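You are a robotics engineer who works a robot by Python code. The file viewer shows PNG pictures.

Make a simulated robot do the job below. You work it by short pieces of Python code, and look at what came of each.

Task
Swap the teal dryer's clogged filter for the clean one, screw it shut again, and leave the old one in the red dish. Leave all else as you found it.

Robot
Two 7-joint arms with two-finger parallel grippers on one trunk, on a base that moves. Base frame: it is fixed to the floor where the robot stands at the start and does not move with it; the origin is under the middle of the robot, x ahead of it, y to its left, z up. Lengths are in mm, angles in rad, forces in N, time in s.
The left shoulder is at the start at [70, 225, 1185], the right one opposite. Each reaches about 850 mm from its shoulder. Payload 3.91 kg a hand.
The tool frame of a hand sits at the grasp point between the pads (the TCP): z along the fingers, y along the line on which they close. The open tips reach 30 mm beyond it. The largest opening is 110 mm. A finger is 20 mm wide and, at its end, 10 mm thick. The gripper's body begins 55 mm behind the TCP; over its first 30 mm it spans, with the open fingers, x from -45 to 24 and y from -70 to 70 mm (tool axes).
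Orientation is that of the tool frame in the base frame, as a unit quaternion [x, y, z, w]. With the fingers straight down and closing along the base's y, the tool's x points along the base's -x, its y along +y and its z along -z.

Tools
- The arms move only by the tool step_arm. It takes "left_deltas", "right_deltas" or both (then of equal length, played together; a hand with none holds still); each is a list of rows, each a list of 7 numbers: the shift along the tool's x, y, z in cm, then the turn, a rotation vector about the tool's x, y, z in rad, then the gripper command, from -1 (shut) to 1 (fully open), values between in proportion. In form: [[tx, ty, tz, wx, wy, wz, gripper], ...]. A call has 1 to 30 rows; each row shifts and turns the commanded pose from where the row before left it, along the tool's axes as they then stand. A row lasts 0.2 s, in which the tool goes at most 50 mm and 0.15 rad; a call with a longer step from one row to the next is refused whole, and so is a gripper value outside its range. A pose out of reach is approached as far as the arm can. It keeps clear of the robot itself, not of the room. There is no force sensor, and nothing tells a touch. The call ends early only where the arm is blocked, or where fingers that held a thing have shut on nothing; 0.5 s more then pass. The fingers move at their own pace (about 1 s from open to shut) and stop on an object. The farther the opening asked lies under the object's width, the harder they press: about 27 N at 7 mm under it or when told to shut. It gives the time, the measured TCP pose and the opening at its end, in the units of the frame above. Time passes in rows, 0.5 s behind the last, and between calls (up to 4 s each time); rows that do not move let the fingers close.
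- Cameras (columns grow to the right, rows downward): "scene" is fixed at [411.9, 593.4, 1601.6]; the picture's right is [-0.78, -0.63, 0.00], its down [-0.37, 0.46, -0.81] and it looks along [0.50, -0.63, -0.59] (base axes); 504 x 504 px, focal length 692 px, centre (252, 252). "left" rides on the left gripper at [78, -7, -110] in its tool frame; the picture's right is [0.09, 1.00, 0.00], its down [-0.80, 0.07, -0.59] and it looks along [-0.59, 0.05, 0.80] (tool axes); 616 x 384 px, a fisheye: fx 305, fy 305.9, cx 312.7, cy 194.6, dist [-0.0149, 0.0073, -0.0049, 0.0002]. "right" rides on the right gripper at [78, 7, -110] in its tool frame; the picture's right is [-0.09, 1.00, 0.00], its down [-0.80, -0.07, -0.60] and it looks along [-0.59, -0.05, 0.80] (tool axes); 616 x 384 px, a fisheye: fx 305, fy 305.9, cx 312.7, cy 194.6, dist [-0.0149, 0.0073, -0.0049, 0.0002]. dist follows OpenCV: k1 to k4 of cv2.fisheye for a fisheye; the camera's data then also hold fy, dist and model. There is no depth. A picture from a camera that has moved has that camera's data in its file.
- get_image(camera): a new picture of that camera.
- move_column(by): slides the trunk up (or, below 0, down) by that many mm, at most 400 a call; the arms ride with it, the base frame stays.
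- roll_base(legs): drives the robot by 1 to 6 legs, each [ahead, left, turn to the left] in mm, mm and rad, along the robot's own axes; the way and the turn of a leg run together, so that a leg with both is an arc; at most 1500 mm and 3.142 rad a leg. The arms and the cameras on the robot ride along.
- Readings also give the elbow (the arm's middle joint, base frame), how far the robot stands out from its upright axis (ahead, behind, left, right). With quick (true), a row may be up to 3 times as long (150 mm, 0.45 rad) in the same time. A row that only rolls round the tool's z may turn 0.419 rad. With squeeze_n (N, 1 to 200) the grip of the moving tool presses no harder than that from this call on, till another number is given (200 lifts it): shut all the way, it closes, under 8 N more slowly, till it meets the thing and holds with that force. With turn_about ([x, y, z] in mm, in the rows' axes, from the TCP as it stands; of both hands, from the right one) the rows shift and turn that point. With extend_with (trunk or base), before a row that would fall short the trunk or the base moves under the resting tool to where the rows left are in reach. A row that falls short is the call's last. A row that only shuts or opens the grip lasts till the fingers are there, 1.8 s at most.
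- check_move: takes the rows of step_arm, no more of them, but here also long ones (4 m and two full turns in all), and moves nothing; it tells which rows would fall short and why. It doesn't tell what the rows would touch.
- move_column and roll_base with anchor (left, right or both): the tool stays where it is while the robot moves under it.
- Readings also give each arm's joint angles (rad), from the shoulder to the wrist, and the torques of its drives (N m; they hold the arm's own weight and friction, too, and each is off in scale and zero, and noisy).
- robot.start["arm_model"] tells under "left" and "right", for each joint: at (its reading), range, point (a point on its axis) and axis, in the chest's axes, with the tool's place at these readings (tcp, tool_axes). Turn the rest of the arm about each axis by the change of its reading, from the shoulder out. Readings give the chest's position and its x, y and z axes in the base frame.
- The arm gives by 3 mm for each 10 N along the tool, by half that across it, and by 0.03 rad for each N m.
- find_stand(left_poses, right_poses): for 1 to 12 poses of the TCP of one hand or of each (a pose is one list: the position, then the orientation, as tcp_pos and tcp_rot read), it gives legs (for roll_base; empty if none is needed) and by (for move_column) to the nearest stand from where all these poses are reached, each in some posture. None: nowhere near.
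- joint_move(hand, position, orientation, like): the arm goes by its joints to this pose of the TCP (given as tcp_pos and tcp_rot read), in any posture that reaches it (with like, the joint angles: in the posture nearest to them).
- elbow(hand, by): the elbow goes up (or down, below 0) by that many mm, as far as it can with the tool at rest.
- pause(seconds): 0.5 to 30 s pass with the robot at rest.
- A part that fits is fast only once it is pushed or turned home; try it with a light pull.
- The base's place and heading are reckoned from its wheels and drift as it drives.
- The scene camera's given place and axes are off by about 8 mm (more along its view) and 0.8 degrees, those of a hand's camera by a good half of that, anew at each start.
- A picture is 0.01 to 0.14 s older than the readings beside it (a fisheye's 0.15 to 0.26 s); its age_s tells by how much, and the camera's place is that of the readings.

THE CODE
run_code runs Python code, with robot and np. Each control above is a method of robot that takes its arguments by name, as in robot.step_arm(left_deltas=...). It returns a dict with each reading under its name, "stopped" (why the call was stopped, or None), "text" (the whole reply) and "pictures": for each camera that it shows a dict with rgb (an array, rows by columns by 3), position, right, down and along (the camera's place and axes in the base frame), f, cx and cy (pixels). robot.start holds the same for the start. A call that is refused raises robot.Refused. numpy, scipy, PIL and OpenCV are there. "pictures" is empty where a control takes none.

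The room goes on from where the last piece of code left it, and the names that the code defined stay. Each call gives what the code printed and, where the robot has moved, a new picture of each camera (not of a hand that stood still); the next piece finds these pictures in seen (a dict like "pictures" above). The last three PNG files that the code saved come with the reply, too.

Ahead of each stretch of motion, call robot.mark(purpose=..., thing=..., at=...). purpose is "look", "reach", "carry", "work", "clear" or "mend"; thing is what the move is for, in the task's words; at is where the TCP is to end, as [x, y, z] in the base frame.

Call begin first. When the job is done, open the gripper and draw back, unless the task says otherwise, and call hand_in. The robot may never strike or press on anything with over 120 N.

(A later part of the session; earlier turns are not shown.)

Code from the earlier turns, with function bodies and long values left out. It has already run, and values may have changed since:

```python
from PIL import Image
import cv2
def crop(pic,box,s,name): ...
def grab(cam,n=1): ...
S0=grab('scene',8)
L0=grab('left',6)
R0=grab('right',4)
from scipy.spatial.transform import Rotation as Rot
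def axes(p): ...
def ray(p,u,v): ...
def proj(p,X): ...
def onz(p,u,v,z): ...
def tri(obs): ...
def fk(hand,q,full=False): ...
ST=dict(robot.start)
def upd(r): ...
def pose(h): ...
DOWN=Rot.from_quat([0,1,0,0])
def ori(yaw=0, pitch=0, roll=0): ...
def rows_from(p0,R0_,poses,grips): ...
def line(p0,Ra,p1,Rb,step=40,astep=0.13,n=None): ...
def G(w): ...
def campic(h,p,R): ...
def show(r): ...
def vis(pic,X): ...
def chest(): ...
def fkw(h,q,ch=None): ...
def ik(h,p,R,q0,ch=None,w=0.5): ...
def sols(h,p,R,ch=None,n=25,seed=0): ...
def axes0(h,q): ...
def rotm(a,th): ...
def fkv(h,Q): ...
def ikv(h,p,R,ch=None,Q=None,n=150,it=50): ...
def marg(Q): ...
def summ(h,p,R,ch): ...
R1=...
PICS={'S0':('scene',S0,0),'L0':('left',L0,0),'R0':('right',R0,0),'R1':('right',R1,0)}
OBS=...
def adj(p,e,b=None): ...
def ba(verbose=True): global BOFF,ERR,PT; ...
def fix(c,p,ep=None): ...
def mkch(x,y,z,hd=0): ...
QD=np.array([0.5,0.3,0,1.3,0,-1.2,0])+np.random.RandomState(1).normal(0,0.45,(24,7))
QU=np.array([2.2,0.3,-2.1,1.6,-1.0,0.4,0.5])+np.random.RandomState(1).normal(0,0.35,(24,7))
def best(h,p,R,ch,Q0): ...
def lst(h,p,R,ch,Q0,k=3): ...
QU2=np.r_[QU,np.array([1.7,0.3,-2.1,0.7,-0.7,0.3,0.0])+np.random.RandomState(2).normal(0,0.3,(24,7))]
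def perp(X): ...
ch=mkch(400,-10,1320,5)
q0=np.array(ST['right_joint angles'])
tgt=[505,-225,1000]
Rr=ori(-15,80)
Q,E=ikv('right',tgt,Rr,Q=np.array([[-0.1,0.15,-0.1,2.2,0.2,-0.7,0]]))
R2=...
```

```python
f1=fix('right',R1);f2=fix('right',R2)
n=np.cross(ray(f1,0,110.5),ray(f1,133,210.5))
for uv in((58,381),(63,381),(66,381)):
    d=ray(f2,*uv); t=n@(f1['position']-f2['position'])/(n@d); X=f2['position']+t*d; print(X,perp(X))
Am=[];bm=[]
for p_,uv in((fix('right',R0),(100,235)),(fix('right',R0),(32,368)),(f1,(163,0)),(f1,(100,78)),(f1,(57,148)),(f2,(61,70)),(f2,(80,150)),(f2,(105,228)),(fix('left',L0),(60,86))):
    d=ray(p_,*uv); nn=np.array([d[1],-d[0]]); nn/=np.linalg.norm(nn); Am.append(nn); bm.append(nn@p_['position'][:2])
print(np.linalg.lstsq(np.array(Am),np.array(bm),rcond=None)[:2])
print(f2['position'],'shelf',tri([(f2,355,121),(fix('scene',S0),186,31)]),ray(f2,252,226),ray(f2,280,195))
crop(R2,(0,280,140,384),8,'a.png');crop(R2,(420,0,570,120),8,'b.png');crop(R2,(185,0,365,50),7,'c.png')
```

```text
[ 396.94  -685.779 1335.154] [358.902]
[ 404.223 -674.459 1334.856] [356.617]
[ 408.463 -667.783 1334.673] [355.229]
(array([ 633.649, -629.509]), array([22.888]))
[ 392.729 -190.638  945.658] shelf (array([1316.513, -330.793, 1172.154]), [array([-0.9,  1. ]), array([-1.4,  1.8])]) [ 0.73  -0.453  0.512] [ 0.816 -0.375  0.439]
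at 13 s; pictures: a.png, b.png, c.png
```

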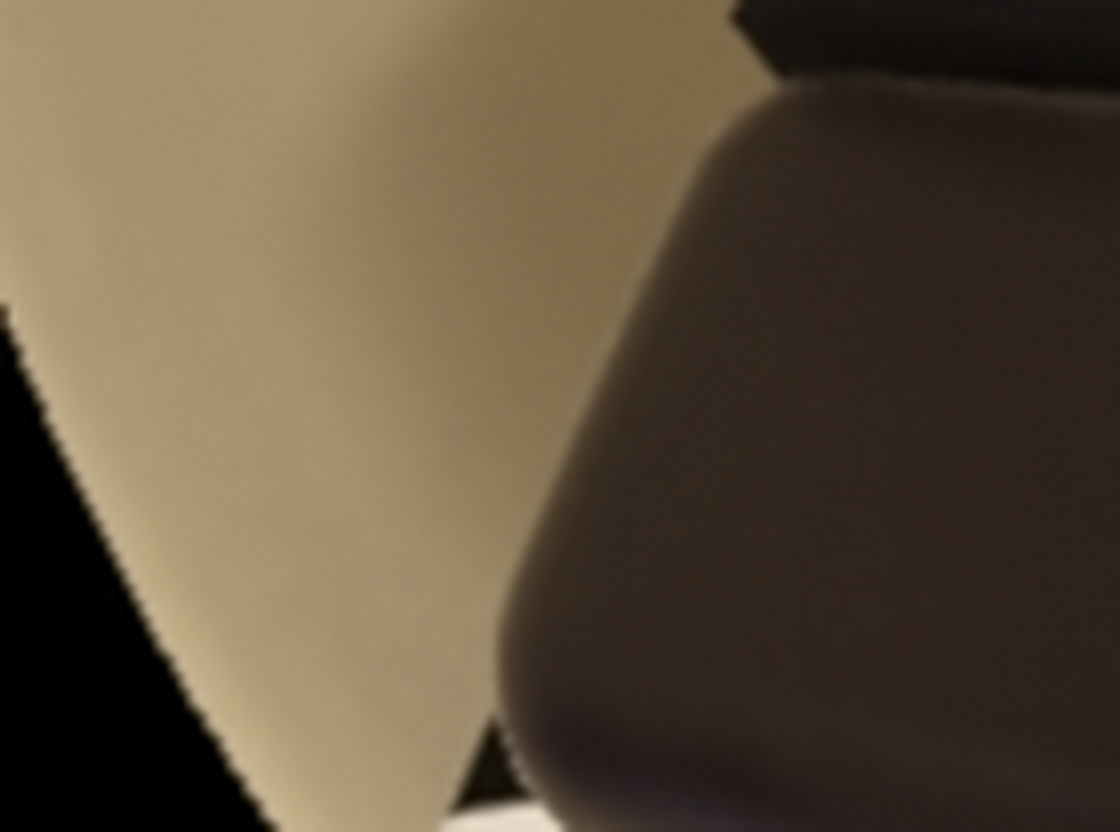

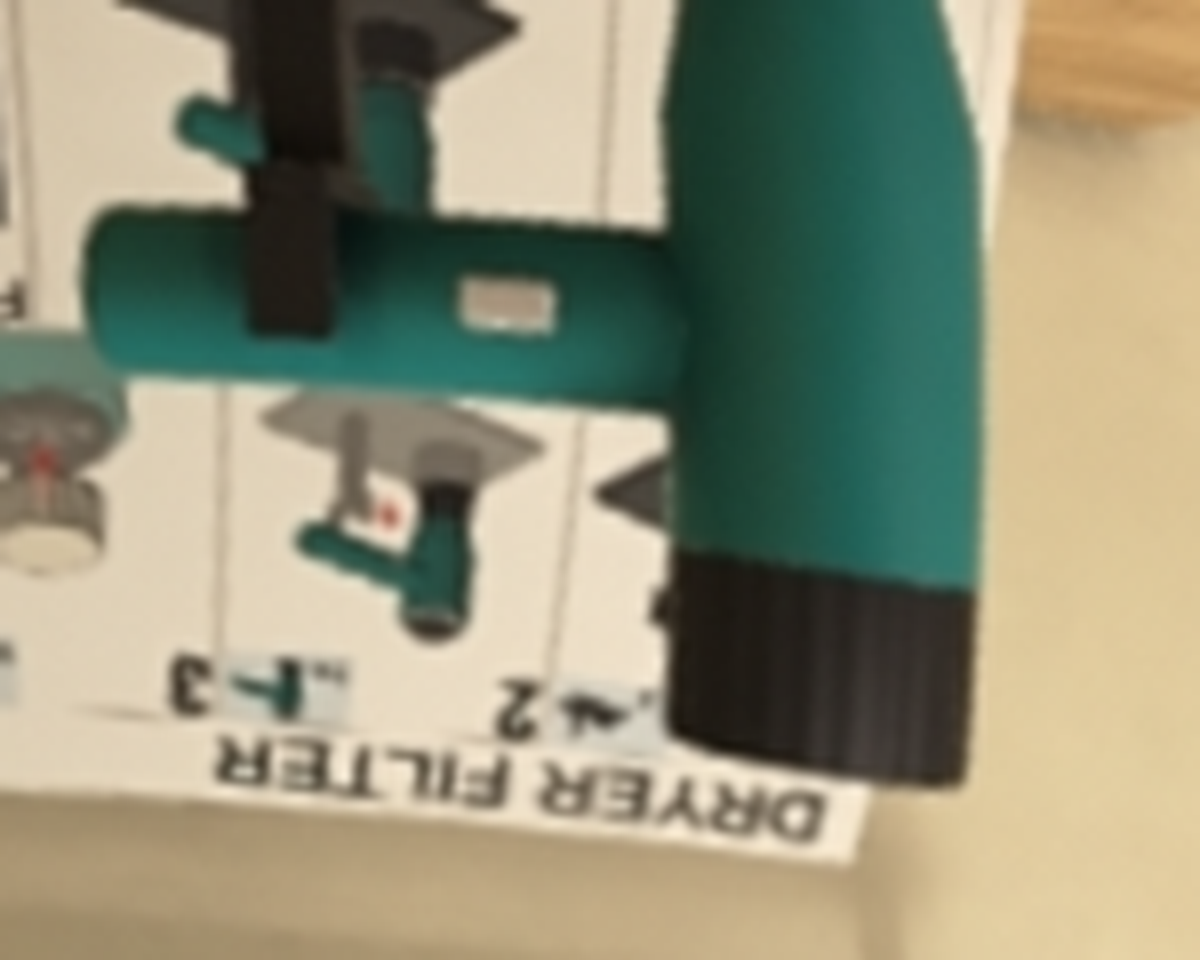

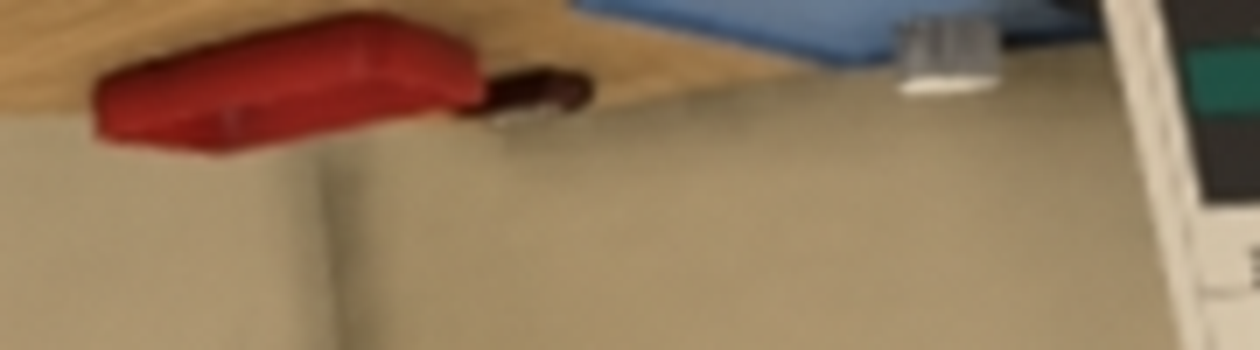

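```python
STAND=(400,-5,5)
def rel(X,Rw):
    Rz=Rot.from_euler('z',STAND[2],degrees=True); return Rz.inv().apply(np.array(X,float)-[STAND[0],STAND[1],0]),Rz.inv()*Rw
ch=mkch(400,-5,1320,5)
ring=[[804+30*np.cos(a),-12+30*np.sin(a),z] for a in np.arange(0,6.2,1.57) for z in(950,1000)]
for pos in([900,-210,1070],[880,-200,1090],[900,-230,1090]):
  for yaw in(30,45,60):
    for t in(35,50):
        pc=campic('right',pos,ori(yaw,t)); print(pos,yaw,t,vis(pc,ring).sum(),proj(pc,[804,-12,970]).round(),best('right',pos,ori(yaw,t),ch,QD))
```

```text
[900, -210, 1070] 30 35 7 [[571.  65.]] (0.29, array([ 0.5,  1.2, -0.4,  2.2, -1.2, -0.4,  1.7]), array([ 580., -494., 1227.]))
[900, -210, 1070] 30 50 6 [[585.  45.]] (0.27, array([-0.2,  1.1,  0.1,  2.2, -0.8, -0.4,  1.3]), array([ 503., -489., 1182.]))
[900, -210, 1070] 45 35 8 [[533. 100.]] (0.37, array([-0.6,  2. ,  0.2,  2.1, -0.4,  0.1,  1.7]), array([ 603., -481., 1425.]))
[900, -210, 1070] 45 50 8 [[540.  69.]] (0.36, array([-0.2,  1.3,  0. ,  2.2, -0.7, -0.1,  1.3]), array([ 520., -513., 1248.]))
[900, -210, 1070] 60 35 8 [[491. 126.]] (0.47, array([-0.7,  2. ,  0.4,  2. , -0.5,  0.2,  1.4]), array([ 603., -489., 1402.]))
[900, -210, 1070] 60 50 8 [[494.  87.]] (0.46, array([-0.6,  1.8,  0.1,  2.1, -0.3,  0.3,  1.3]), array([ 569., -509., 1370.]))
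[880, -200, 1090] 30 35 8 [[540.  54.]] (0.15, array([ 0.4,  1.2, -0.3,  2.2, -1.3, -0.4,  1.8]), array([ 581., -489., 1213.]))
[880, -200, 1090] 30 50 6 [[555.  27.]] (0.17, array([-0.3,  1.1,  0.2,  2.3, -0.9, -0.4,  1.5]), array([ 500., -497., 1196.]))
[880, -200, 1090] 45 35 8 [[506.  86.]] (0.29, array([-0.5,  1.9,  0.3,  2.2, -0.6,  0. ,  1.7]), array([ 581., -498., 1402.]))
[880, -200, 1090] 45 50 8 [[514.  51.]] (0.26, array([-0.4,  1.3,  0.2,  2.3, -0.8, -0.1,  1.3]), array([ 508., -514., 1245.]))
[880, -200, 1090] 60 35 7 [[468. 111.]] (0.38, array([-0.6,  1.9,  0.4,  2.1, -0.7,  0.2,  1.4]), array([ 584., -500., 1389.]))
[880, -200, 1090] 60 50 8 [[471.  69.]] (0.38, array([-0.5,  1.6,  0.3,  2.1, -0.6,  0.2,  1.2]), array([ 534., -520., 1316.]))
[900, -230, 1090] 30 35 8 [[568.  57.]] (0.24, array([ 0.4,  1.2, -0.3,  2.2, -1.2, -0.3,  1.7]), array([ 570., -500., 1235.]))
[900, -230, 1090] 30 50 5 [[583.  33.]] (0.26, array([-0.3,  1.1,  0.3,  2.3, -0.9, -0.4,  1.4]), array([ 497., -494., 1190.]))
[900, -230, 1090] 45 35 8 [[529.  92.]] (0.38, array([-0.4,  1.9,  0.2,  2.1, -0.6,  0.1,  1.7]), array([ 578., -495., 1412.]))
[900, -230, 1090] 45 50 8 [[537.  58.]] (0.36, array([-0.3,  1.3,  0.3,  2.1, -0.8, -0. ,  1.3]), array([ 508., -513., 1242.]))
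[900, -230, 1090] 60 35 8 [[487. 119.]] (0.48, array([-0.6,  1.9,  0.4,  2. , -0.7,  0.3,  1.4]), array([ 582., -501., 1387.]))
[900, -230, 1090] 60 50 8 [[490.  77.]] (0.48, array([-0.5,  1.6,  0.3,  2. , -0.6,  0.3,  1.2]), array([ 537., -520., 1321.]))
at 13 s; pictures: none, as the robot has not moved
```

```python
Q,E=ikv('right',[920,-220,1020],ori(45,35),ch,Q=np.array([[0.2,0.2,0,1.9,0,-1.4,0]])); print(Q,E)
robot.mark(purpose='reach',thing="teal dryer's cap",at=[804,-12,1075])
r=upd(robot.move_column(by=135)); show(r)
pl,Rl=pose('left'); pr,Rr=pose('right')
tl,_=rel([804,-12,1080],DOWN); tr,Rtr=rel([920,-220,1020],ori(45,35))
print(tl,tr)
n=10
pathR=line(pr,Rr,tr,Rtr,n=n)
pathL=[(pl+(tl-pl)*0.6*i/n,ori(0,0,185*i/n)) for i in range(1,n+1)]
rowsL=rows_from(pl,Rl,pathL,[1]*n); rowsR=rows_from(pr,Rr,pathR,[1]*n)
print(np.array(rowsL)[:2],np.array(rowsR)[0])
print(robot.check_move(left_deltas=rowsL,right_deltas=rowsR)['text'])
```

```text
[] []
stopped None
left_tcp_pos [517.5, 220.1, 1291.0]
left_tcp_rot [0.0, 1.0, 0.0, -0.001]
left_gripper_width 110.2
left_joint angles [2.534, 0.452, -2.335, 1.485, -1.461, 0.843, 2.311]
left_elbow [240.5, 341.3, 1540.3]
right_tcp_pos [505.9, -226.0, 1134.8]
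right_tcp_rot [0.098, 0.761, -0.084, 0.636]
right_gripper_width 109.8
right_joint angles [0.304, 0.763, -1.044, 2.272, 1.438, -0.817, -0.049]
right_elbow [149.5, -418.5, 1106.2]
robot x, y, heading [0.0, 0.7, -0.004]
stands out [569.0, 265.0, 424.0, 495.0]
chest position [5.7, 0.4, 1319.8]
[ 401.853  -42.184 1080.   ] [ 499.283 -259.503 1020.   ]
[[ 0.691 -1.574  1.267 -0.    -0.002  0.323  1.   ]
 [ 0.159 -1.713  1.266  0.     0.     0.323  1.   ]] [ 1.127 -0.337  0.225 -0.083  0.072 -0.053  1.   ]
every row is in reach
at 16 s; pictures: scene, right, left
```

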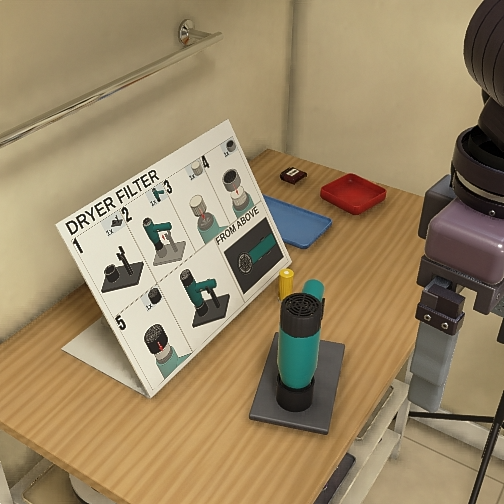

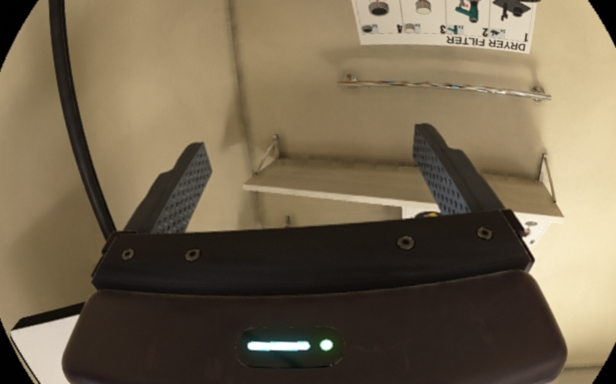

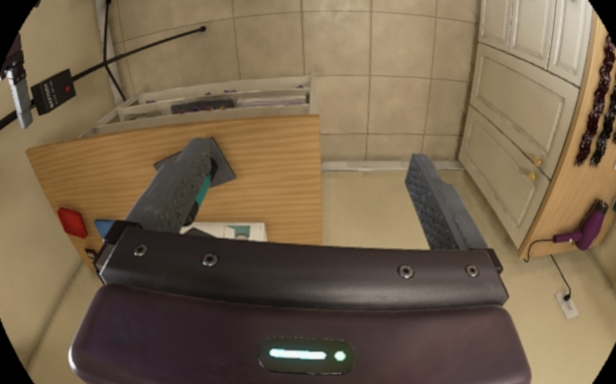

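```python
def low(h,p,R,ch):
    Q,E=ikv(h,p,R,ch,n=200,it=40)
    if not len(Q): return None
    i=np.argmin(E[:,2]); return Q[i].round(2),E[i].round()
for pos,y,t in(([920,-220,1020],45,35),([920,-220,1020],25,35),([920,-220,1020],25,45),([940,-220,1020],35,50),([795,-20,995],35,35),([795,-20,1040],35,35),([795,-20,1040],35,45)):
    print(pos,y,t,low('right',pos,ori(y,t),ch))
f3=fix('right',seen['right'])
for uv in((10,332),(80,315)):
    n_=np.cross(ray(f1,0,110.5),ray(f1,133,210.5));d=ray(f3,*uv); t=n_@(f1['position']-f3['position'])/(n_@d); X=f3['position']+t*d; print(X,perp(X))
L1=seen['left']
print(onz(fix('left',L1),202,29,10))
```

```text
[920, -220, 1020] 45 35 (array([ 0.22, -0.02,  0.12,  1.91,  1.29, -1.98, -1.99]), array([ 575., -213., 1033.]))
[920, -220, 1020] 25 35 (array([ 0.17, -0.04,  0.02,  1.99,  1.43, -1.74, -1.75]), array([ 561., -205., 1029.]))
[920, -220, 1020] 25 45 (array([ 0.04,  0.12,  0.44,  2.03, -1.44, -0.96,  0.84]), array([ 523., -264., 1024.]))
[940, -220, 1020] 35 50 (array([ 0.08,  0.18,  0.46,  1.9 , -1.44, -0.76,  0.68]), array([ 538., -282., 1030.]))
[795, -20, 995] 35 35 (array([-0.14,  0.16, -0.27,  2.25, -1.14, -1.33,  1.  ]), array([ 471., -266., 1023.]))
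[795, -20, 1040] 35 35 (array([-0.16,  0.2 , -0.64,  2.37,  0.53, -1.52, -0.37]), array([ 464., -274., 1025.]))
[795, -20, 1040] 35 45 (array([-0.3 ,  0.24, -0.34,  2.42, -0.52, -1.22,  0.48]), array([ 427., -292., 1034.]))
[ 390.629 -681.29  1333.747] [351.216]
[ 492.159 -571.672 1335.208] [351.941]
[ 563.502 -284.537   10.   ]
at 16 s; pictures: none, as the robot has not moved
```

```python
tr,Rtr=rel([925,-215,1020],ori(40,40))
n=10
pathR=line(pr,Rr,tr,Rtr,n=n)
pathL=[(pl+(tl-pl)*0.6*i/n,Rl*Rot.from_euler('z',185*i/n,degrees=True)) for i in range(1,n+1)]
rowsL=np.round(rows_from(pl,Rl,pathL,[1]*n),6).tolist(); rowsR=rows_from(pr,Rr,pathR,[1]*n)
try:
    r=upd(robot.step_arm(left_deltas=rowsL,right_deltas=rowsR)); show(r)
    L2=grab('left',3); crop(L2,(0,0,616,384),2,'a.png')
except robot.Refused as e: print(e)
```

```text
row 1 steps farther than a row can; nothing moved
at 16 s; pictures: scene
```

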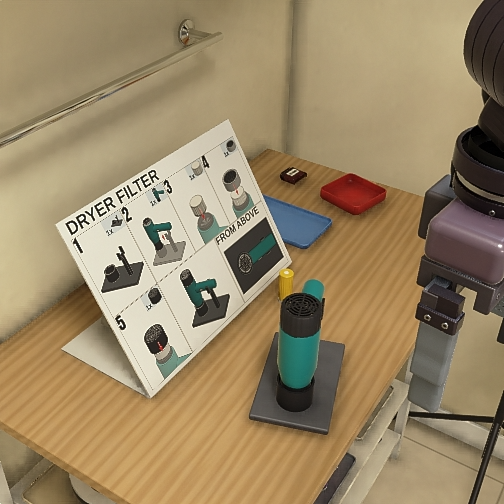

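```python
n=22
pathR=line(pr,Rr,tr,Rtr,n=n)
pathL=[(pl+(tl-pl)*0.6*i/n,Rl*Rot.from_euler('z',185*i/n,degrees=True)) for i in range(1,n+1)]
rowsL=np.round(rows_from(pl,Rl,pathL,[1]*n),6).tolist(); rowsR=rows_from(pr,Rr,pathR,[1]*n)
r=upd(robot.step_arm(left_deltas=rowsL,right_deltas=rowsR)); show(r); print(pathL[-1][0],tr)
L2=grab('left',3); crop(L2,(0,0,616,384),2,'a.png')
```

```text
stopped None
left_tcp_pos [444.9, 61.9, 1164.2]
left_tcp_rot [0.999, -0.044, -0.002, -0.003]
left_gripper_width 110.2
left_joint angles [2.456, 0.258, -2.265, 1.899, -0.911, 0.675, -0.094]
left_elbow [267.3, 284.5, 1540.4]
right_tcp_pos [504.3, -254.7, 1019.8]
right_tcp_rot [-0.282, 0.896, 0.103, 0.327]
right_gripper_width 109.8
right_joint angles [0.368, 1.274, -0.553, 2.023, -0.817, -0.229, 1.335]
right_elbow [122.2, -508.8, 1234.7]
robot x, y, heading [0.0, 0.7, -0.004]
stands out [563.0, 265.0, 355.0, 586.0]
chest position [5.9, -1.4, 1319.6]
[ 448.112   62.729 1164.4  ] [ 504.7   -254.958 1020.   ]
at 21 s; pictures: scene, right, left, a.png
```

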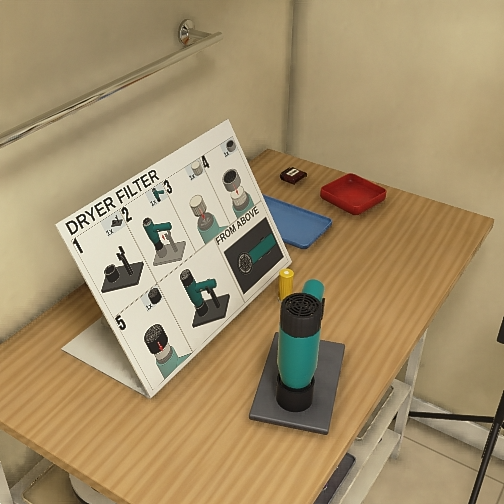

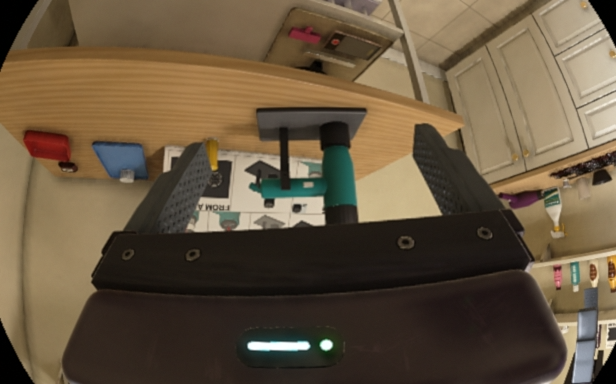

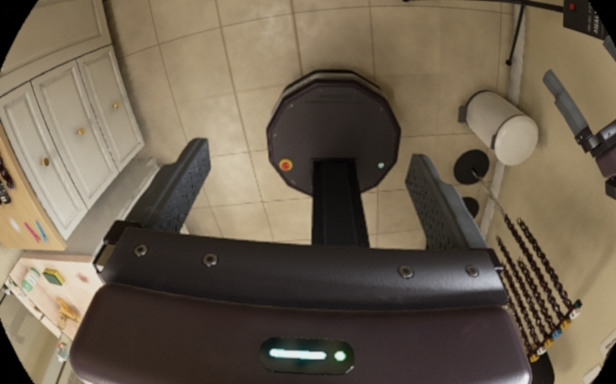

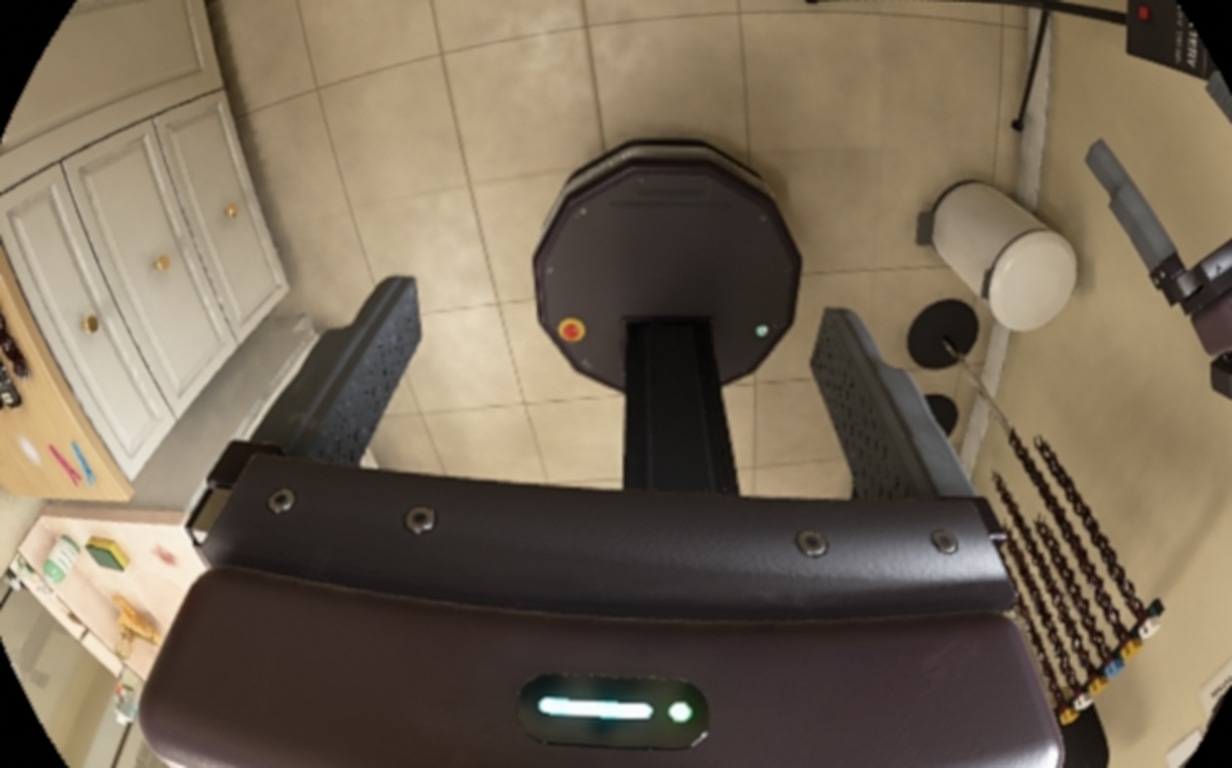

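```python
R3=grab('right',5); S1=grab('scene',8)
r=upd(robot.elbow(hand='right',by=-200)); show(r)
```

```text
stopped None
left_tcp_pos [445.1, 61.7, 1164.2]
left_tcp_rot [0.999, -0.044, -0.002, -0.003]
left_gripper_width 110.2
left_joint angles [2.456, 0.257, -2.264, 1.897, -0.911, 0.675, -0.094]
left_elbow [263.9, 285.9, 1540.0]
right_tcp_pos [503.8, -254.7, 1019.7]
right_tcp_rot [-0.282, 0.896, 0.103, 0.327]
right_gripper_width 109.8
right_joint angles [0.108, 0.592, 0.169, 1.944, -1.429, -0.585, 1.031]
right_elbow [116.4, -394.7, 1077.9]
robot x, y, heading [0.0, 0.7, -0.004]
stands out [563.0, 265.0, 355.0, 464.0]
chest position [6.0, -1.1, 1319.7]
at 23 s; pictures: scene
```

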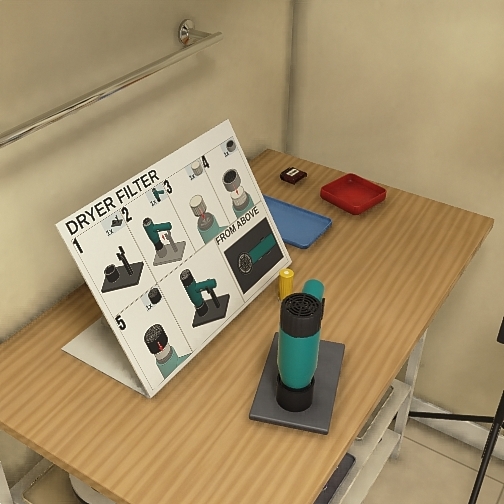

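```python
robot.mark(purpose='reach',thing="teal dryer's cap",at=[848,118,1164])
r=upd(robot.roll_base(legs=[[410,0,0.09]])); show(r)
L3=grab('left',5); R4=grab('right',5); S2=grab('scene',5)
crop(L3,(0,0,616,384),2,'a.png');crop(R4,(0,0,616,384),2,'b.png')
```

```text
stopped None
left_tcp_pos [841.1, 118.4, 1165.3]
left_tcp_rot [1.0, 0.001, 0.0, -0.003]
left_gripper_width 110.2
left_joint angles [2.456, 0.258, -2.264, 1.899, -0.911, 0.675, -0.094]
left_elbow [646.2, 325.0, 1540.9]
right_tcp_pos [929.7, -193.0, 1021.0]
right_tcp_rot [-0.324, 0.881, 0.118, 0.323]
right_gripper_width 109.8
right_joint angles [0.106, 0.593, 0.169, 1.946, -1.429, -0.583, 1.035]
right_elbow [556.7, -367.4, 1074.9]
robot x, y, heading [405.1, 16.2, 0.09]
stands out [561.0, 265.0, 356.0, 465.0]
chest position [409.9, 14.5, 1320.0]
at 26 s; pictures: scene, right, left, a.png, b.png
```

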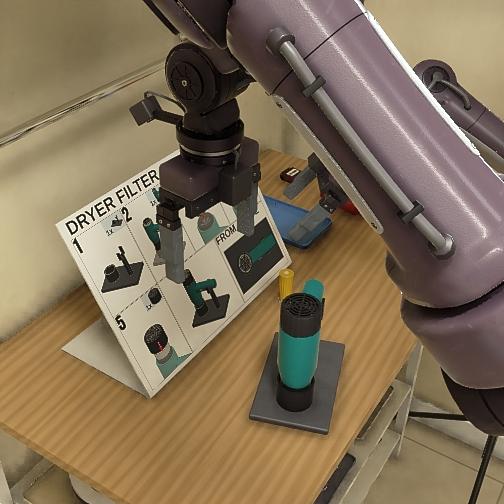

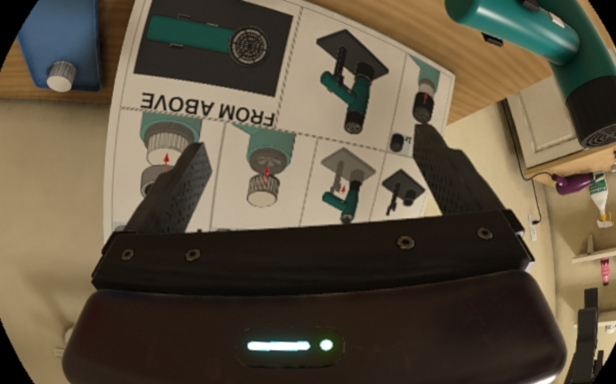

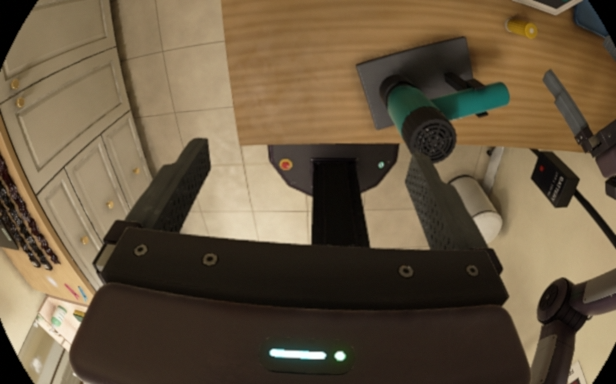

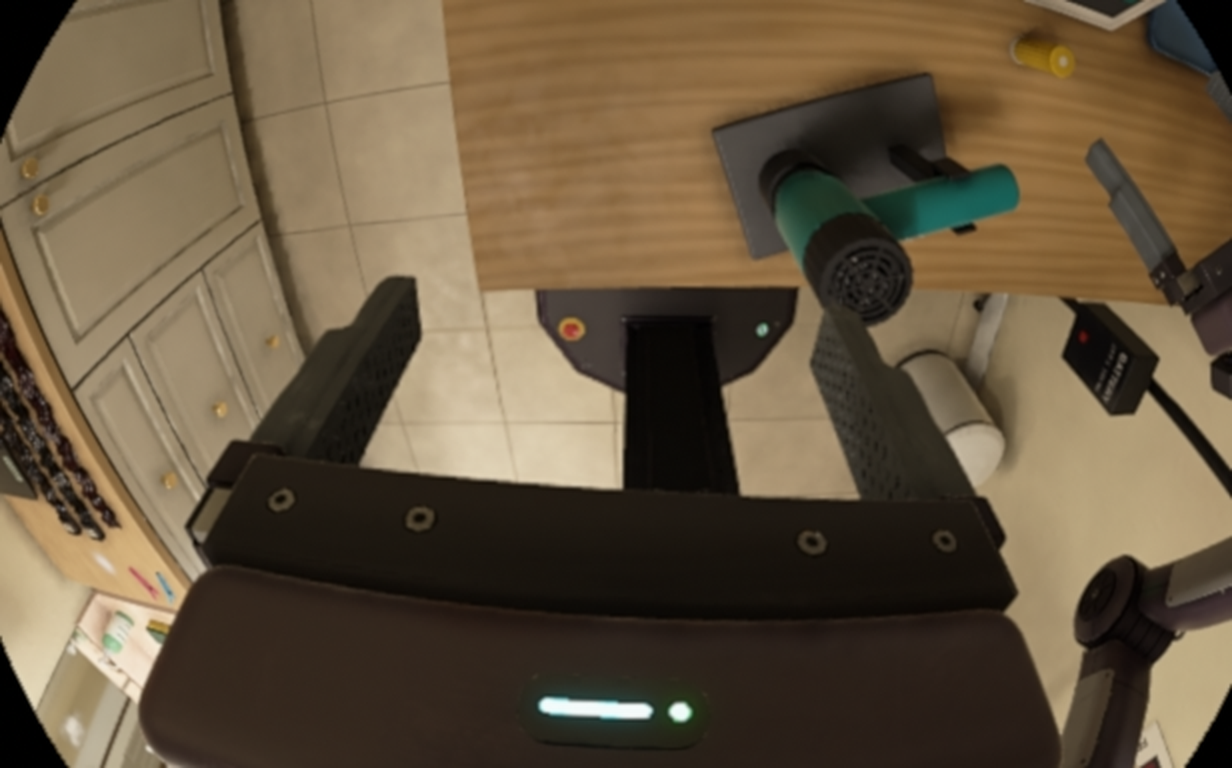

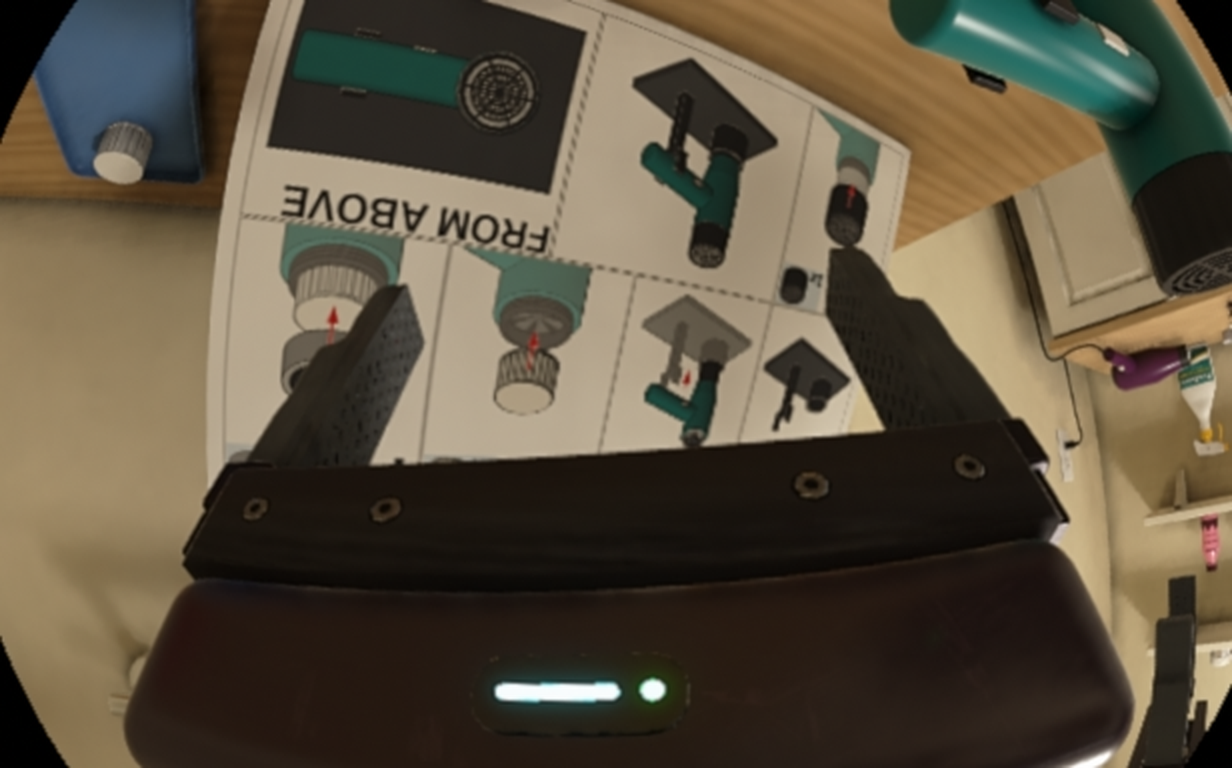

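```python
def crop(pic,box,s,name,gam=1.0,marks=None):
    a=pic['rgb'] if isinstance(pic,dict) else pic
    a=(255*(a/255.)**gam).astype(np.uint8)
    im=Image.fromarray(a).crop(box); im=np.array(im.resize((im.width*s,im.height*s),Image.BICUBIC))
    if marks is not None:
        for u,v in marks: cv2.circle(im,(int(round((u+.5-box[0])*s)),int(round((v+.5-box[1])*s))),1,(255,0,0),-1)
    if name: Image.fromarray(im).save(name)
    return im
def uc(box,s,x,y): return (box[0]+x/s-.5,box[1]+y/s-.5)
_=crop(L3,(345,0,565,175),6,'a.png',0.7);_=crop(R3,(190,95,380,230),6,'b.png',0.7);_=crop(R4,(0,30,320,220),4,'c.png',0.8)
```

```text
at 26 s; pictures: a.png, b.png, c.png
```

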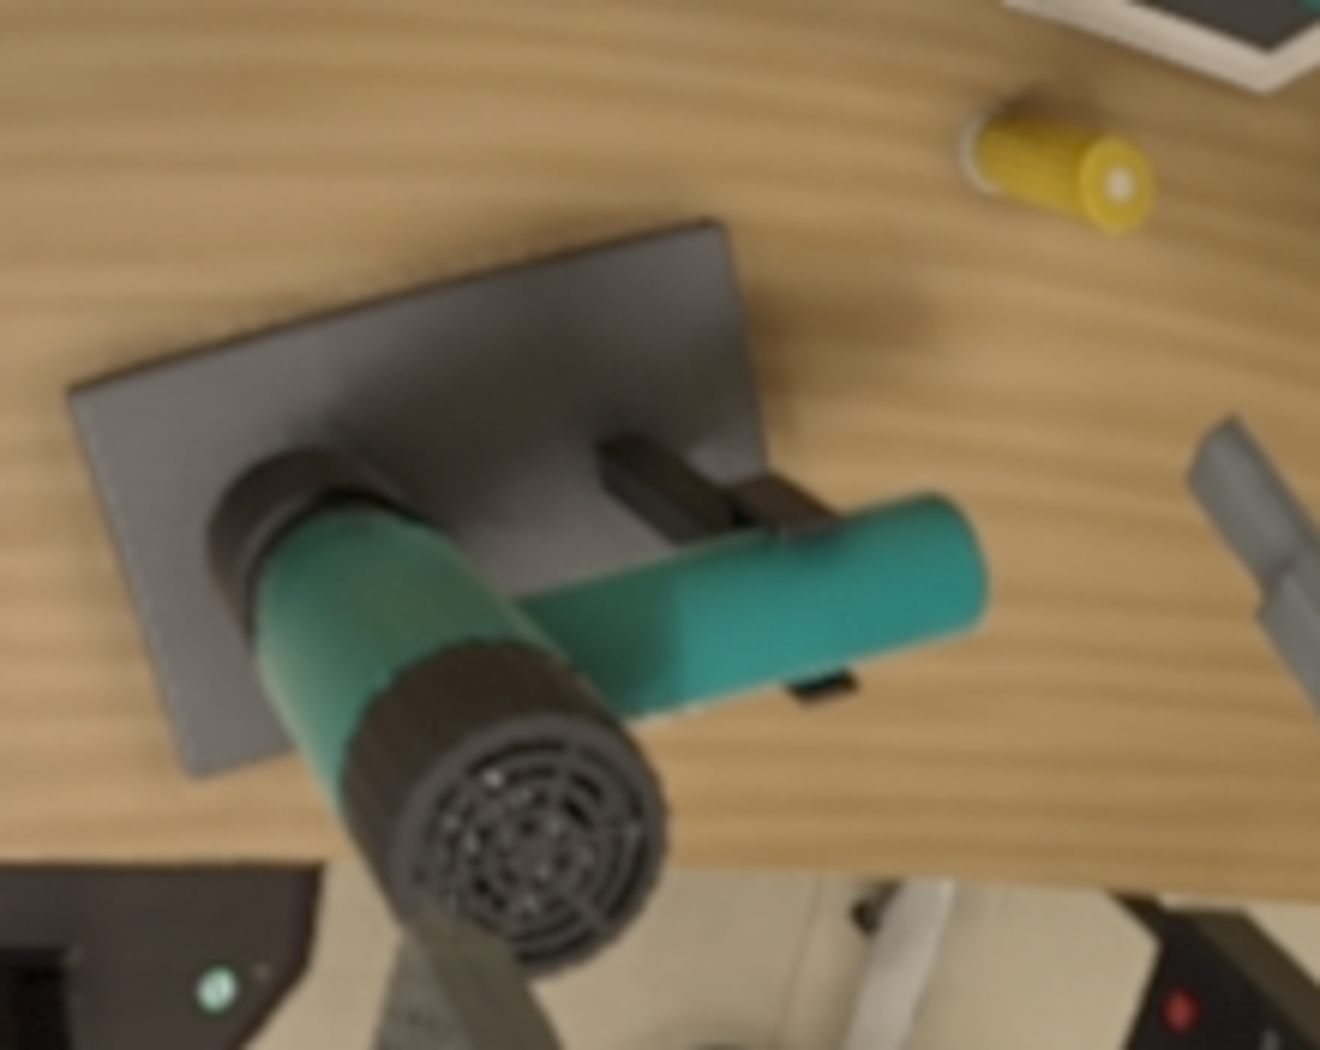

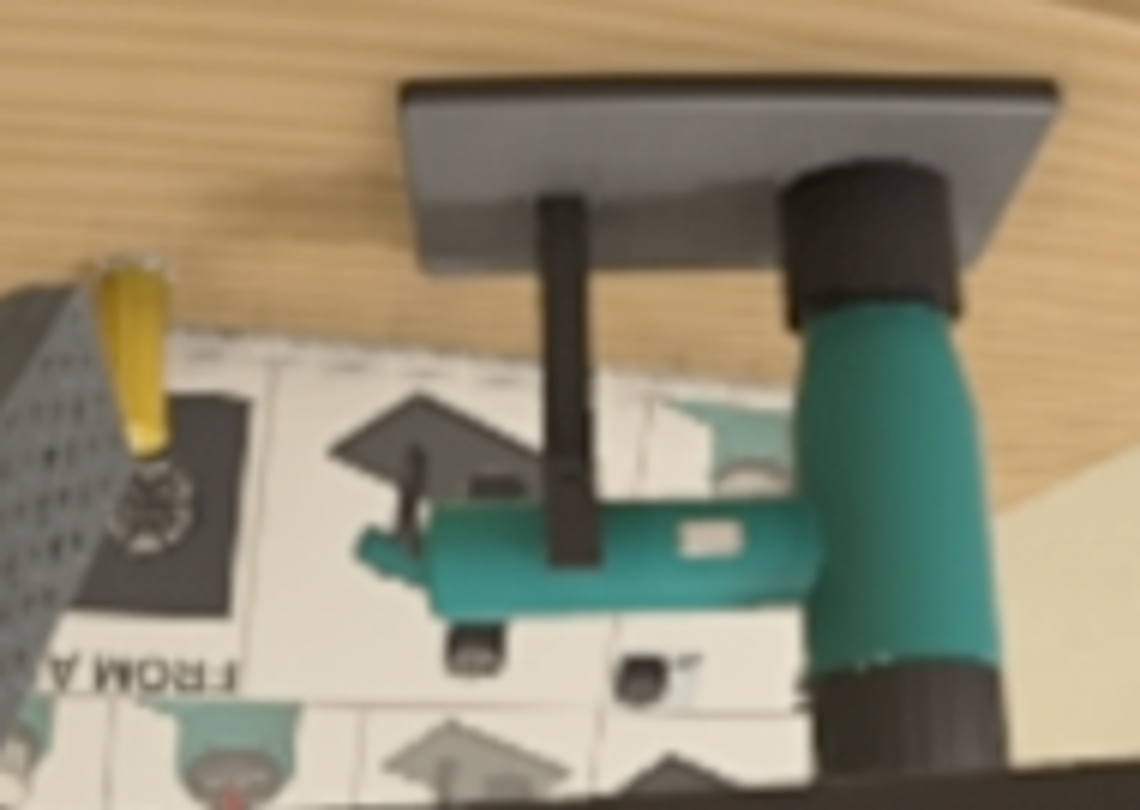

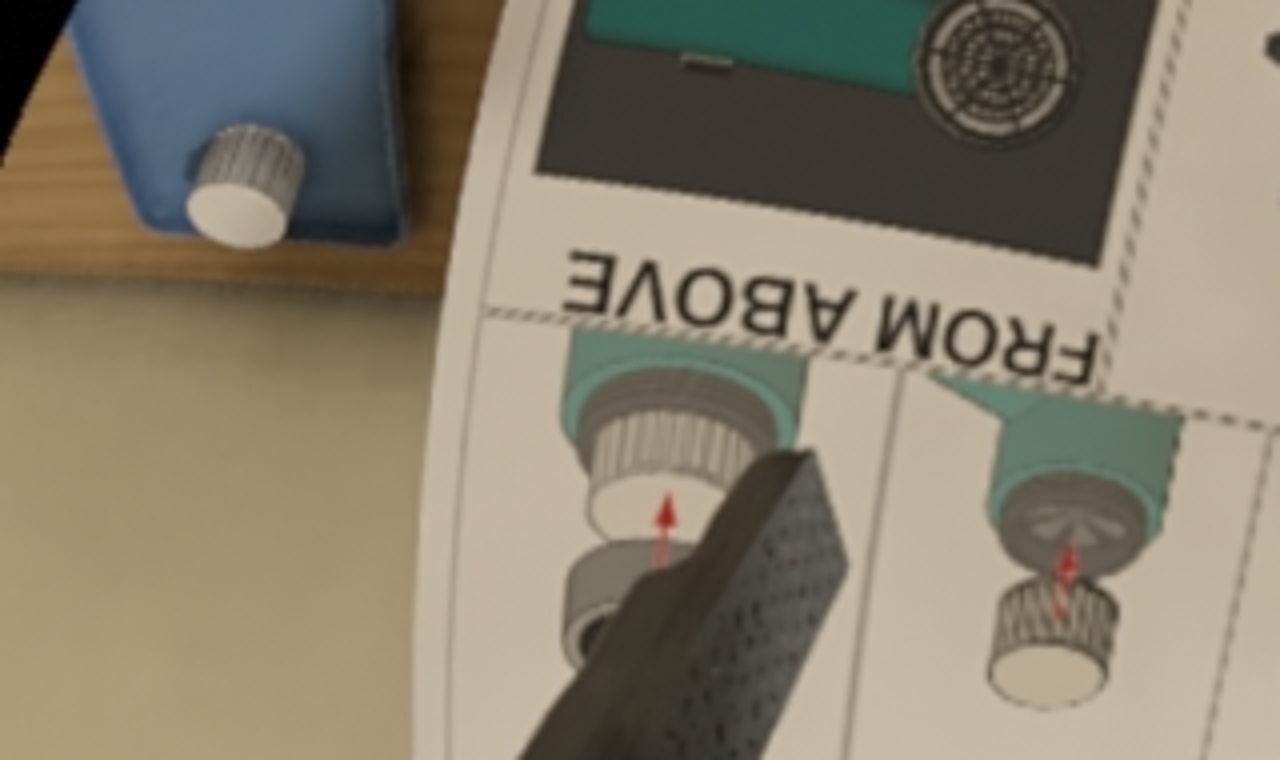

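```python
PICS.update({'R2':('right',R2,0),'R3':('right',R3,0),'L3':('left',L3,1),'R4':('right',R4,1)})
def add(n,k,uv): OBS.setdefault(n,{})[k]=tuple(uv)
b=(345,0)
for n_,xy in dict(pC=(68,398),pD=(722,228),pB=(190,778),cap=(535,851),yel=(1119,184),cBR=(1263,94)).items(): add(n_,'L3',uc(b,6,*xy))
add('tNL','L3',(240,144.5))
b=(190,95)
for n_,xy in dict(pA=(400,100),pB=(1062,98),pD=(423,276)).items(): add(n_,'R3',uc(b,6,*xy))
add('fil','R4',uc((0,30),4,237,216)); add('fil','R1',(367.3,114.8)); add('fil','R2',uc((185,0),7,950,85))
add('cBL','R4',(454.5,75.5)); add('cTR','R2',(363,96.3)); add('lab','R2',uc((185,0),7,528,115))
ba()
def go(h,poses,grips,**kw):
    p,R=pose(h)
    if np.isscalar(grips): grips=[grips]*len(poses)
    rows=np.round(rows_from(p,R,poses,grips),6).tolist()
    c=robot.check_move(**{h+'_deltas':rows})['text']
    if 'every row' not in c: print(c); return None
    r=upd(robot.step_arm(**{h+'_deltas':rows},**kw))
    print('stopped',r['stopped'],'| tcp',r[h+'_tcp_pos'],'aim',np.round(poses[-1][0],1),'rot err',(poses[-1][1].inv()*pose(h)[1]).as_rotvec().round(3),'w',r[h+'_gripper_width'],'\n q',r[h+'_joint angles'],'tau',r[h+'_joint torques'],'elbow',r[h+'_elbow'],'chest',r['chest position'])
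    return r
def yawR(a): return ori(a,0,0)
p,R=pose('left')
robot.mark(purpose='reach',thing="teal dryer's cap",at=[float(PT['cap'][0]),float(PT['cap'][1]),1060])
r=go('left',line(p,R,[815,30,1100],yawR(100),astep=0.145),1)
L4=grab('left',5); _=crop(L4,(0,0,616,384),2,'a.png',0.8)
```

```text
cost 26.953669741186438
[[ 7.408  2.9   -2.841  0.006  0.003 -0.014]
 [-0.13  -3.38  -3.573  0.003 -0.013  0.004]
 [ 0.024 -0.95   2.605 -0.005  0.002  0.002]] [[-2.597  7.246 -0.007]]
pA [ 803.5 -161.4  806. ] [1.4 1.8 1.9] {'S0': [0.1, -0.0], 'R1': [0.0, -0.2], 'L0': [0.1, 0.0], 'R3': [-0.0, 0.4]}
pB [724.6   7.7 805.9] [1.2 1.5 1.8] {'S0': [-0.2, 0.0], 'R1': [-0.3, -0.1], 'R0': [-0.2, 0.1], 'L3': [0.4, 0.1], 'R3': [0.9, 0.3]}
pC [829.7  57.7 806.3] [1.1 1.3 1.9] {'S0': [0.5, 0.2], 'R1': [0.1, -0.3], 'L0': [0.3, 0.4], 'L3': [0.1, -0.5]}
pD [ 909.4 -112.3  806.2] [1.4 1.7 1.9] {'S0': [0.3, -0.2], 'R1': [0.4, -0.2], 'L3': [0.2, -0.5], 'R3': [0.2, -0.2]}
cap [797.6 -11.4 992.2] [1.3 1.5 1.5] {'S0': [0.0, 0.1], 'R1': [-0.7, 0.1], 'L3': [-0.3, 0.1]}
yel [ 956.1 -200.4  858.7] [1.7 2.1 2.1] {'S0': [-0.3, -0.3], 'R1': [-0.1, -0.2], 'L3': [-0.2, 0.2]}
cBL [972.6 123.  799.8] [1.5 1.2 1.9] {'S0': [-0.0, -0.0], 'R1': [0.1, 0.2], 'R4': [-0.0, -0.2]}
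cBR [1009.5 -295.5  801.6] [2.1 2.6 2.4] {'S0': [-0.2, 0.0], 'R1': [-0.4, -0.3], 'L3': [-0.2, 0.0]}
cTR [1155.1 -280.6 1063.2] [2.7 2.4 1.5] {'S0': [0.0, -0.0], 'R1': [-0.5, -0.1], 'R2': [0.6, -0.2]}
lab [1197.6 -558.9  819. ] [4.  4.1 2.4] {'S0': [0.4, 0.0], 'R1': [0.2, 0.4], 'L0': [0.4, 0.5], 'R2': [-0.4, -0.3]}
tFR [1337.9 -645.1  798.5] [5.  5.2 2.9] {'S0': [-0.2, -0.1], 'R1': [0.2, 0.5], 'L0': [-0.6, -0.9]}
tNL [669.8 243.2 795.9] [1.2 1.2 2.3] {'L0': [0.1, -0.0], 'R0': [-0.2, 0.5], 'L3': [-0.0, 0.4]}
dish [1047.  -576.6  820.5] [4.  5.  3.6] {'S0': [0.0, 0.1], 'R1': [-0.1, 0.1]}
tray [1025.7 -459.4  808.9] [3.4 3.9 3.2] {'S0': [-0.3, 0.0], 'R1': [0.2, -0.0], 'L0': [-0.8, -0.2]}
fil [1203.3 -385.9  832.4] [4.8 2.8 2.6] {'R4': [-0.1, -0.1], 'R1': [-0.2, 0.1], 'R2': [0.2, -0.1]}
stopped None | tcp [818.5, 30.9, 1100.3] aim [ 815.   30. 1100.] rot err [-0.001 -0.004  0.003] w 110.2 
 q [2.424, -0.059, -2.314, 1.878, -0.59, 0.609, -1.145] tau [13.12, 9.81, 6.03, -3.87, 0.07, -0.33, 0.14] elbow [665.1, 236.5, 1537.4] chest [412.6, 16.4, 1319.3]
at 29 s; pictures: scene, left, a.png
```

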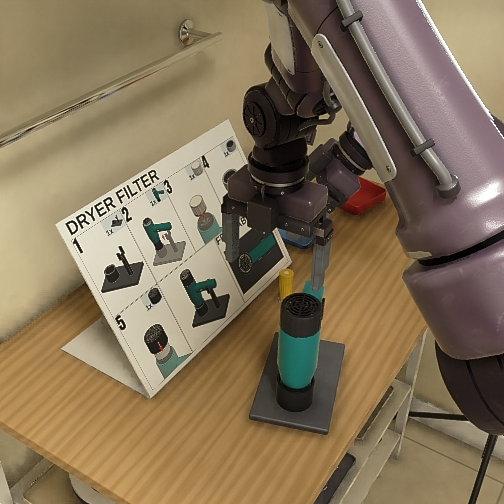

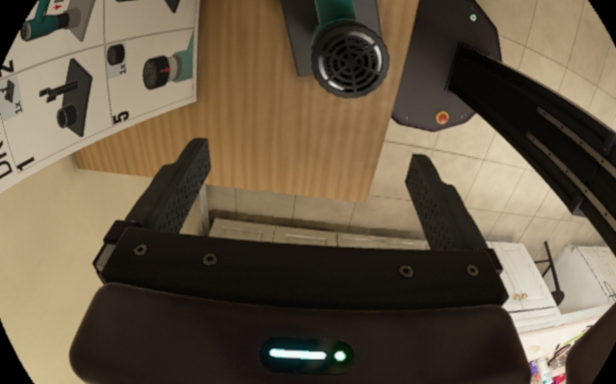

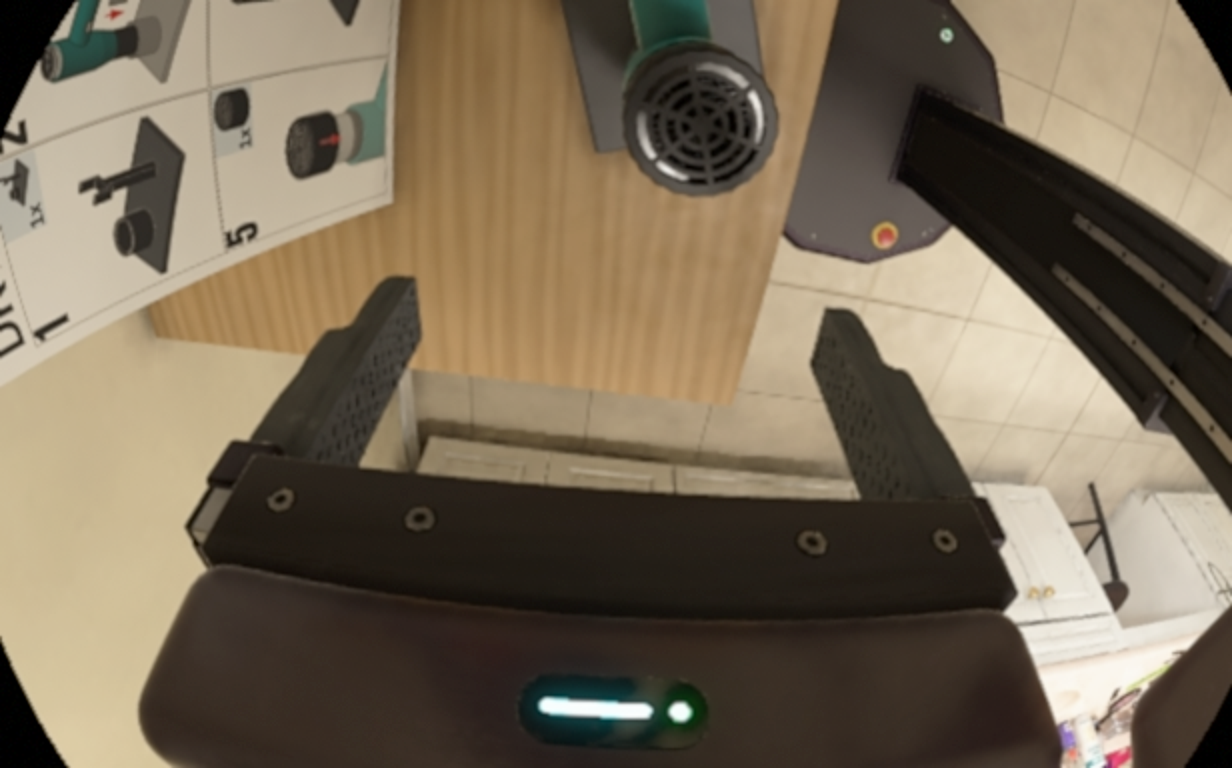

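```python
p,R=pose('left')
robot.mark(purpose='reach',thing="teal dryer's cap",at=[797.6,-11.4,1035])
r=go('left',line(p,R,[797.6,-11.4,1035],yawR(8),astep=0.145),G(85))
L5=grab('left',5); _=crop(L5,(200,0,440,200),5,'a.png',0.7); _=crop(L4,(180,0,420,210),5,'b.png',0.7)
```

```text
stopped None | tcp [795.7, -12.8, 1033.7] aim [ 797.6  -11.4 1035. ] rot err [ 0.    -0.    -0.003] w 84.7 
 q [2.26, -0.202, -2.29, 1.817, -0.592, 0.471, -2.655] tau [13.31, 10.71, 6.33, -3.48, 0.06, -0.09, 0.17] elbow [694.9, 190.9, 1495.2] chest [413.3, 15.4, 1320.2]
at 32 s; pictures: scene, left, a.png, b.png
```

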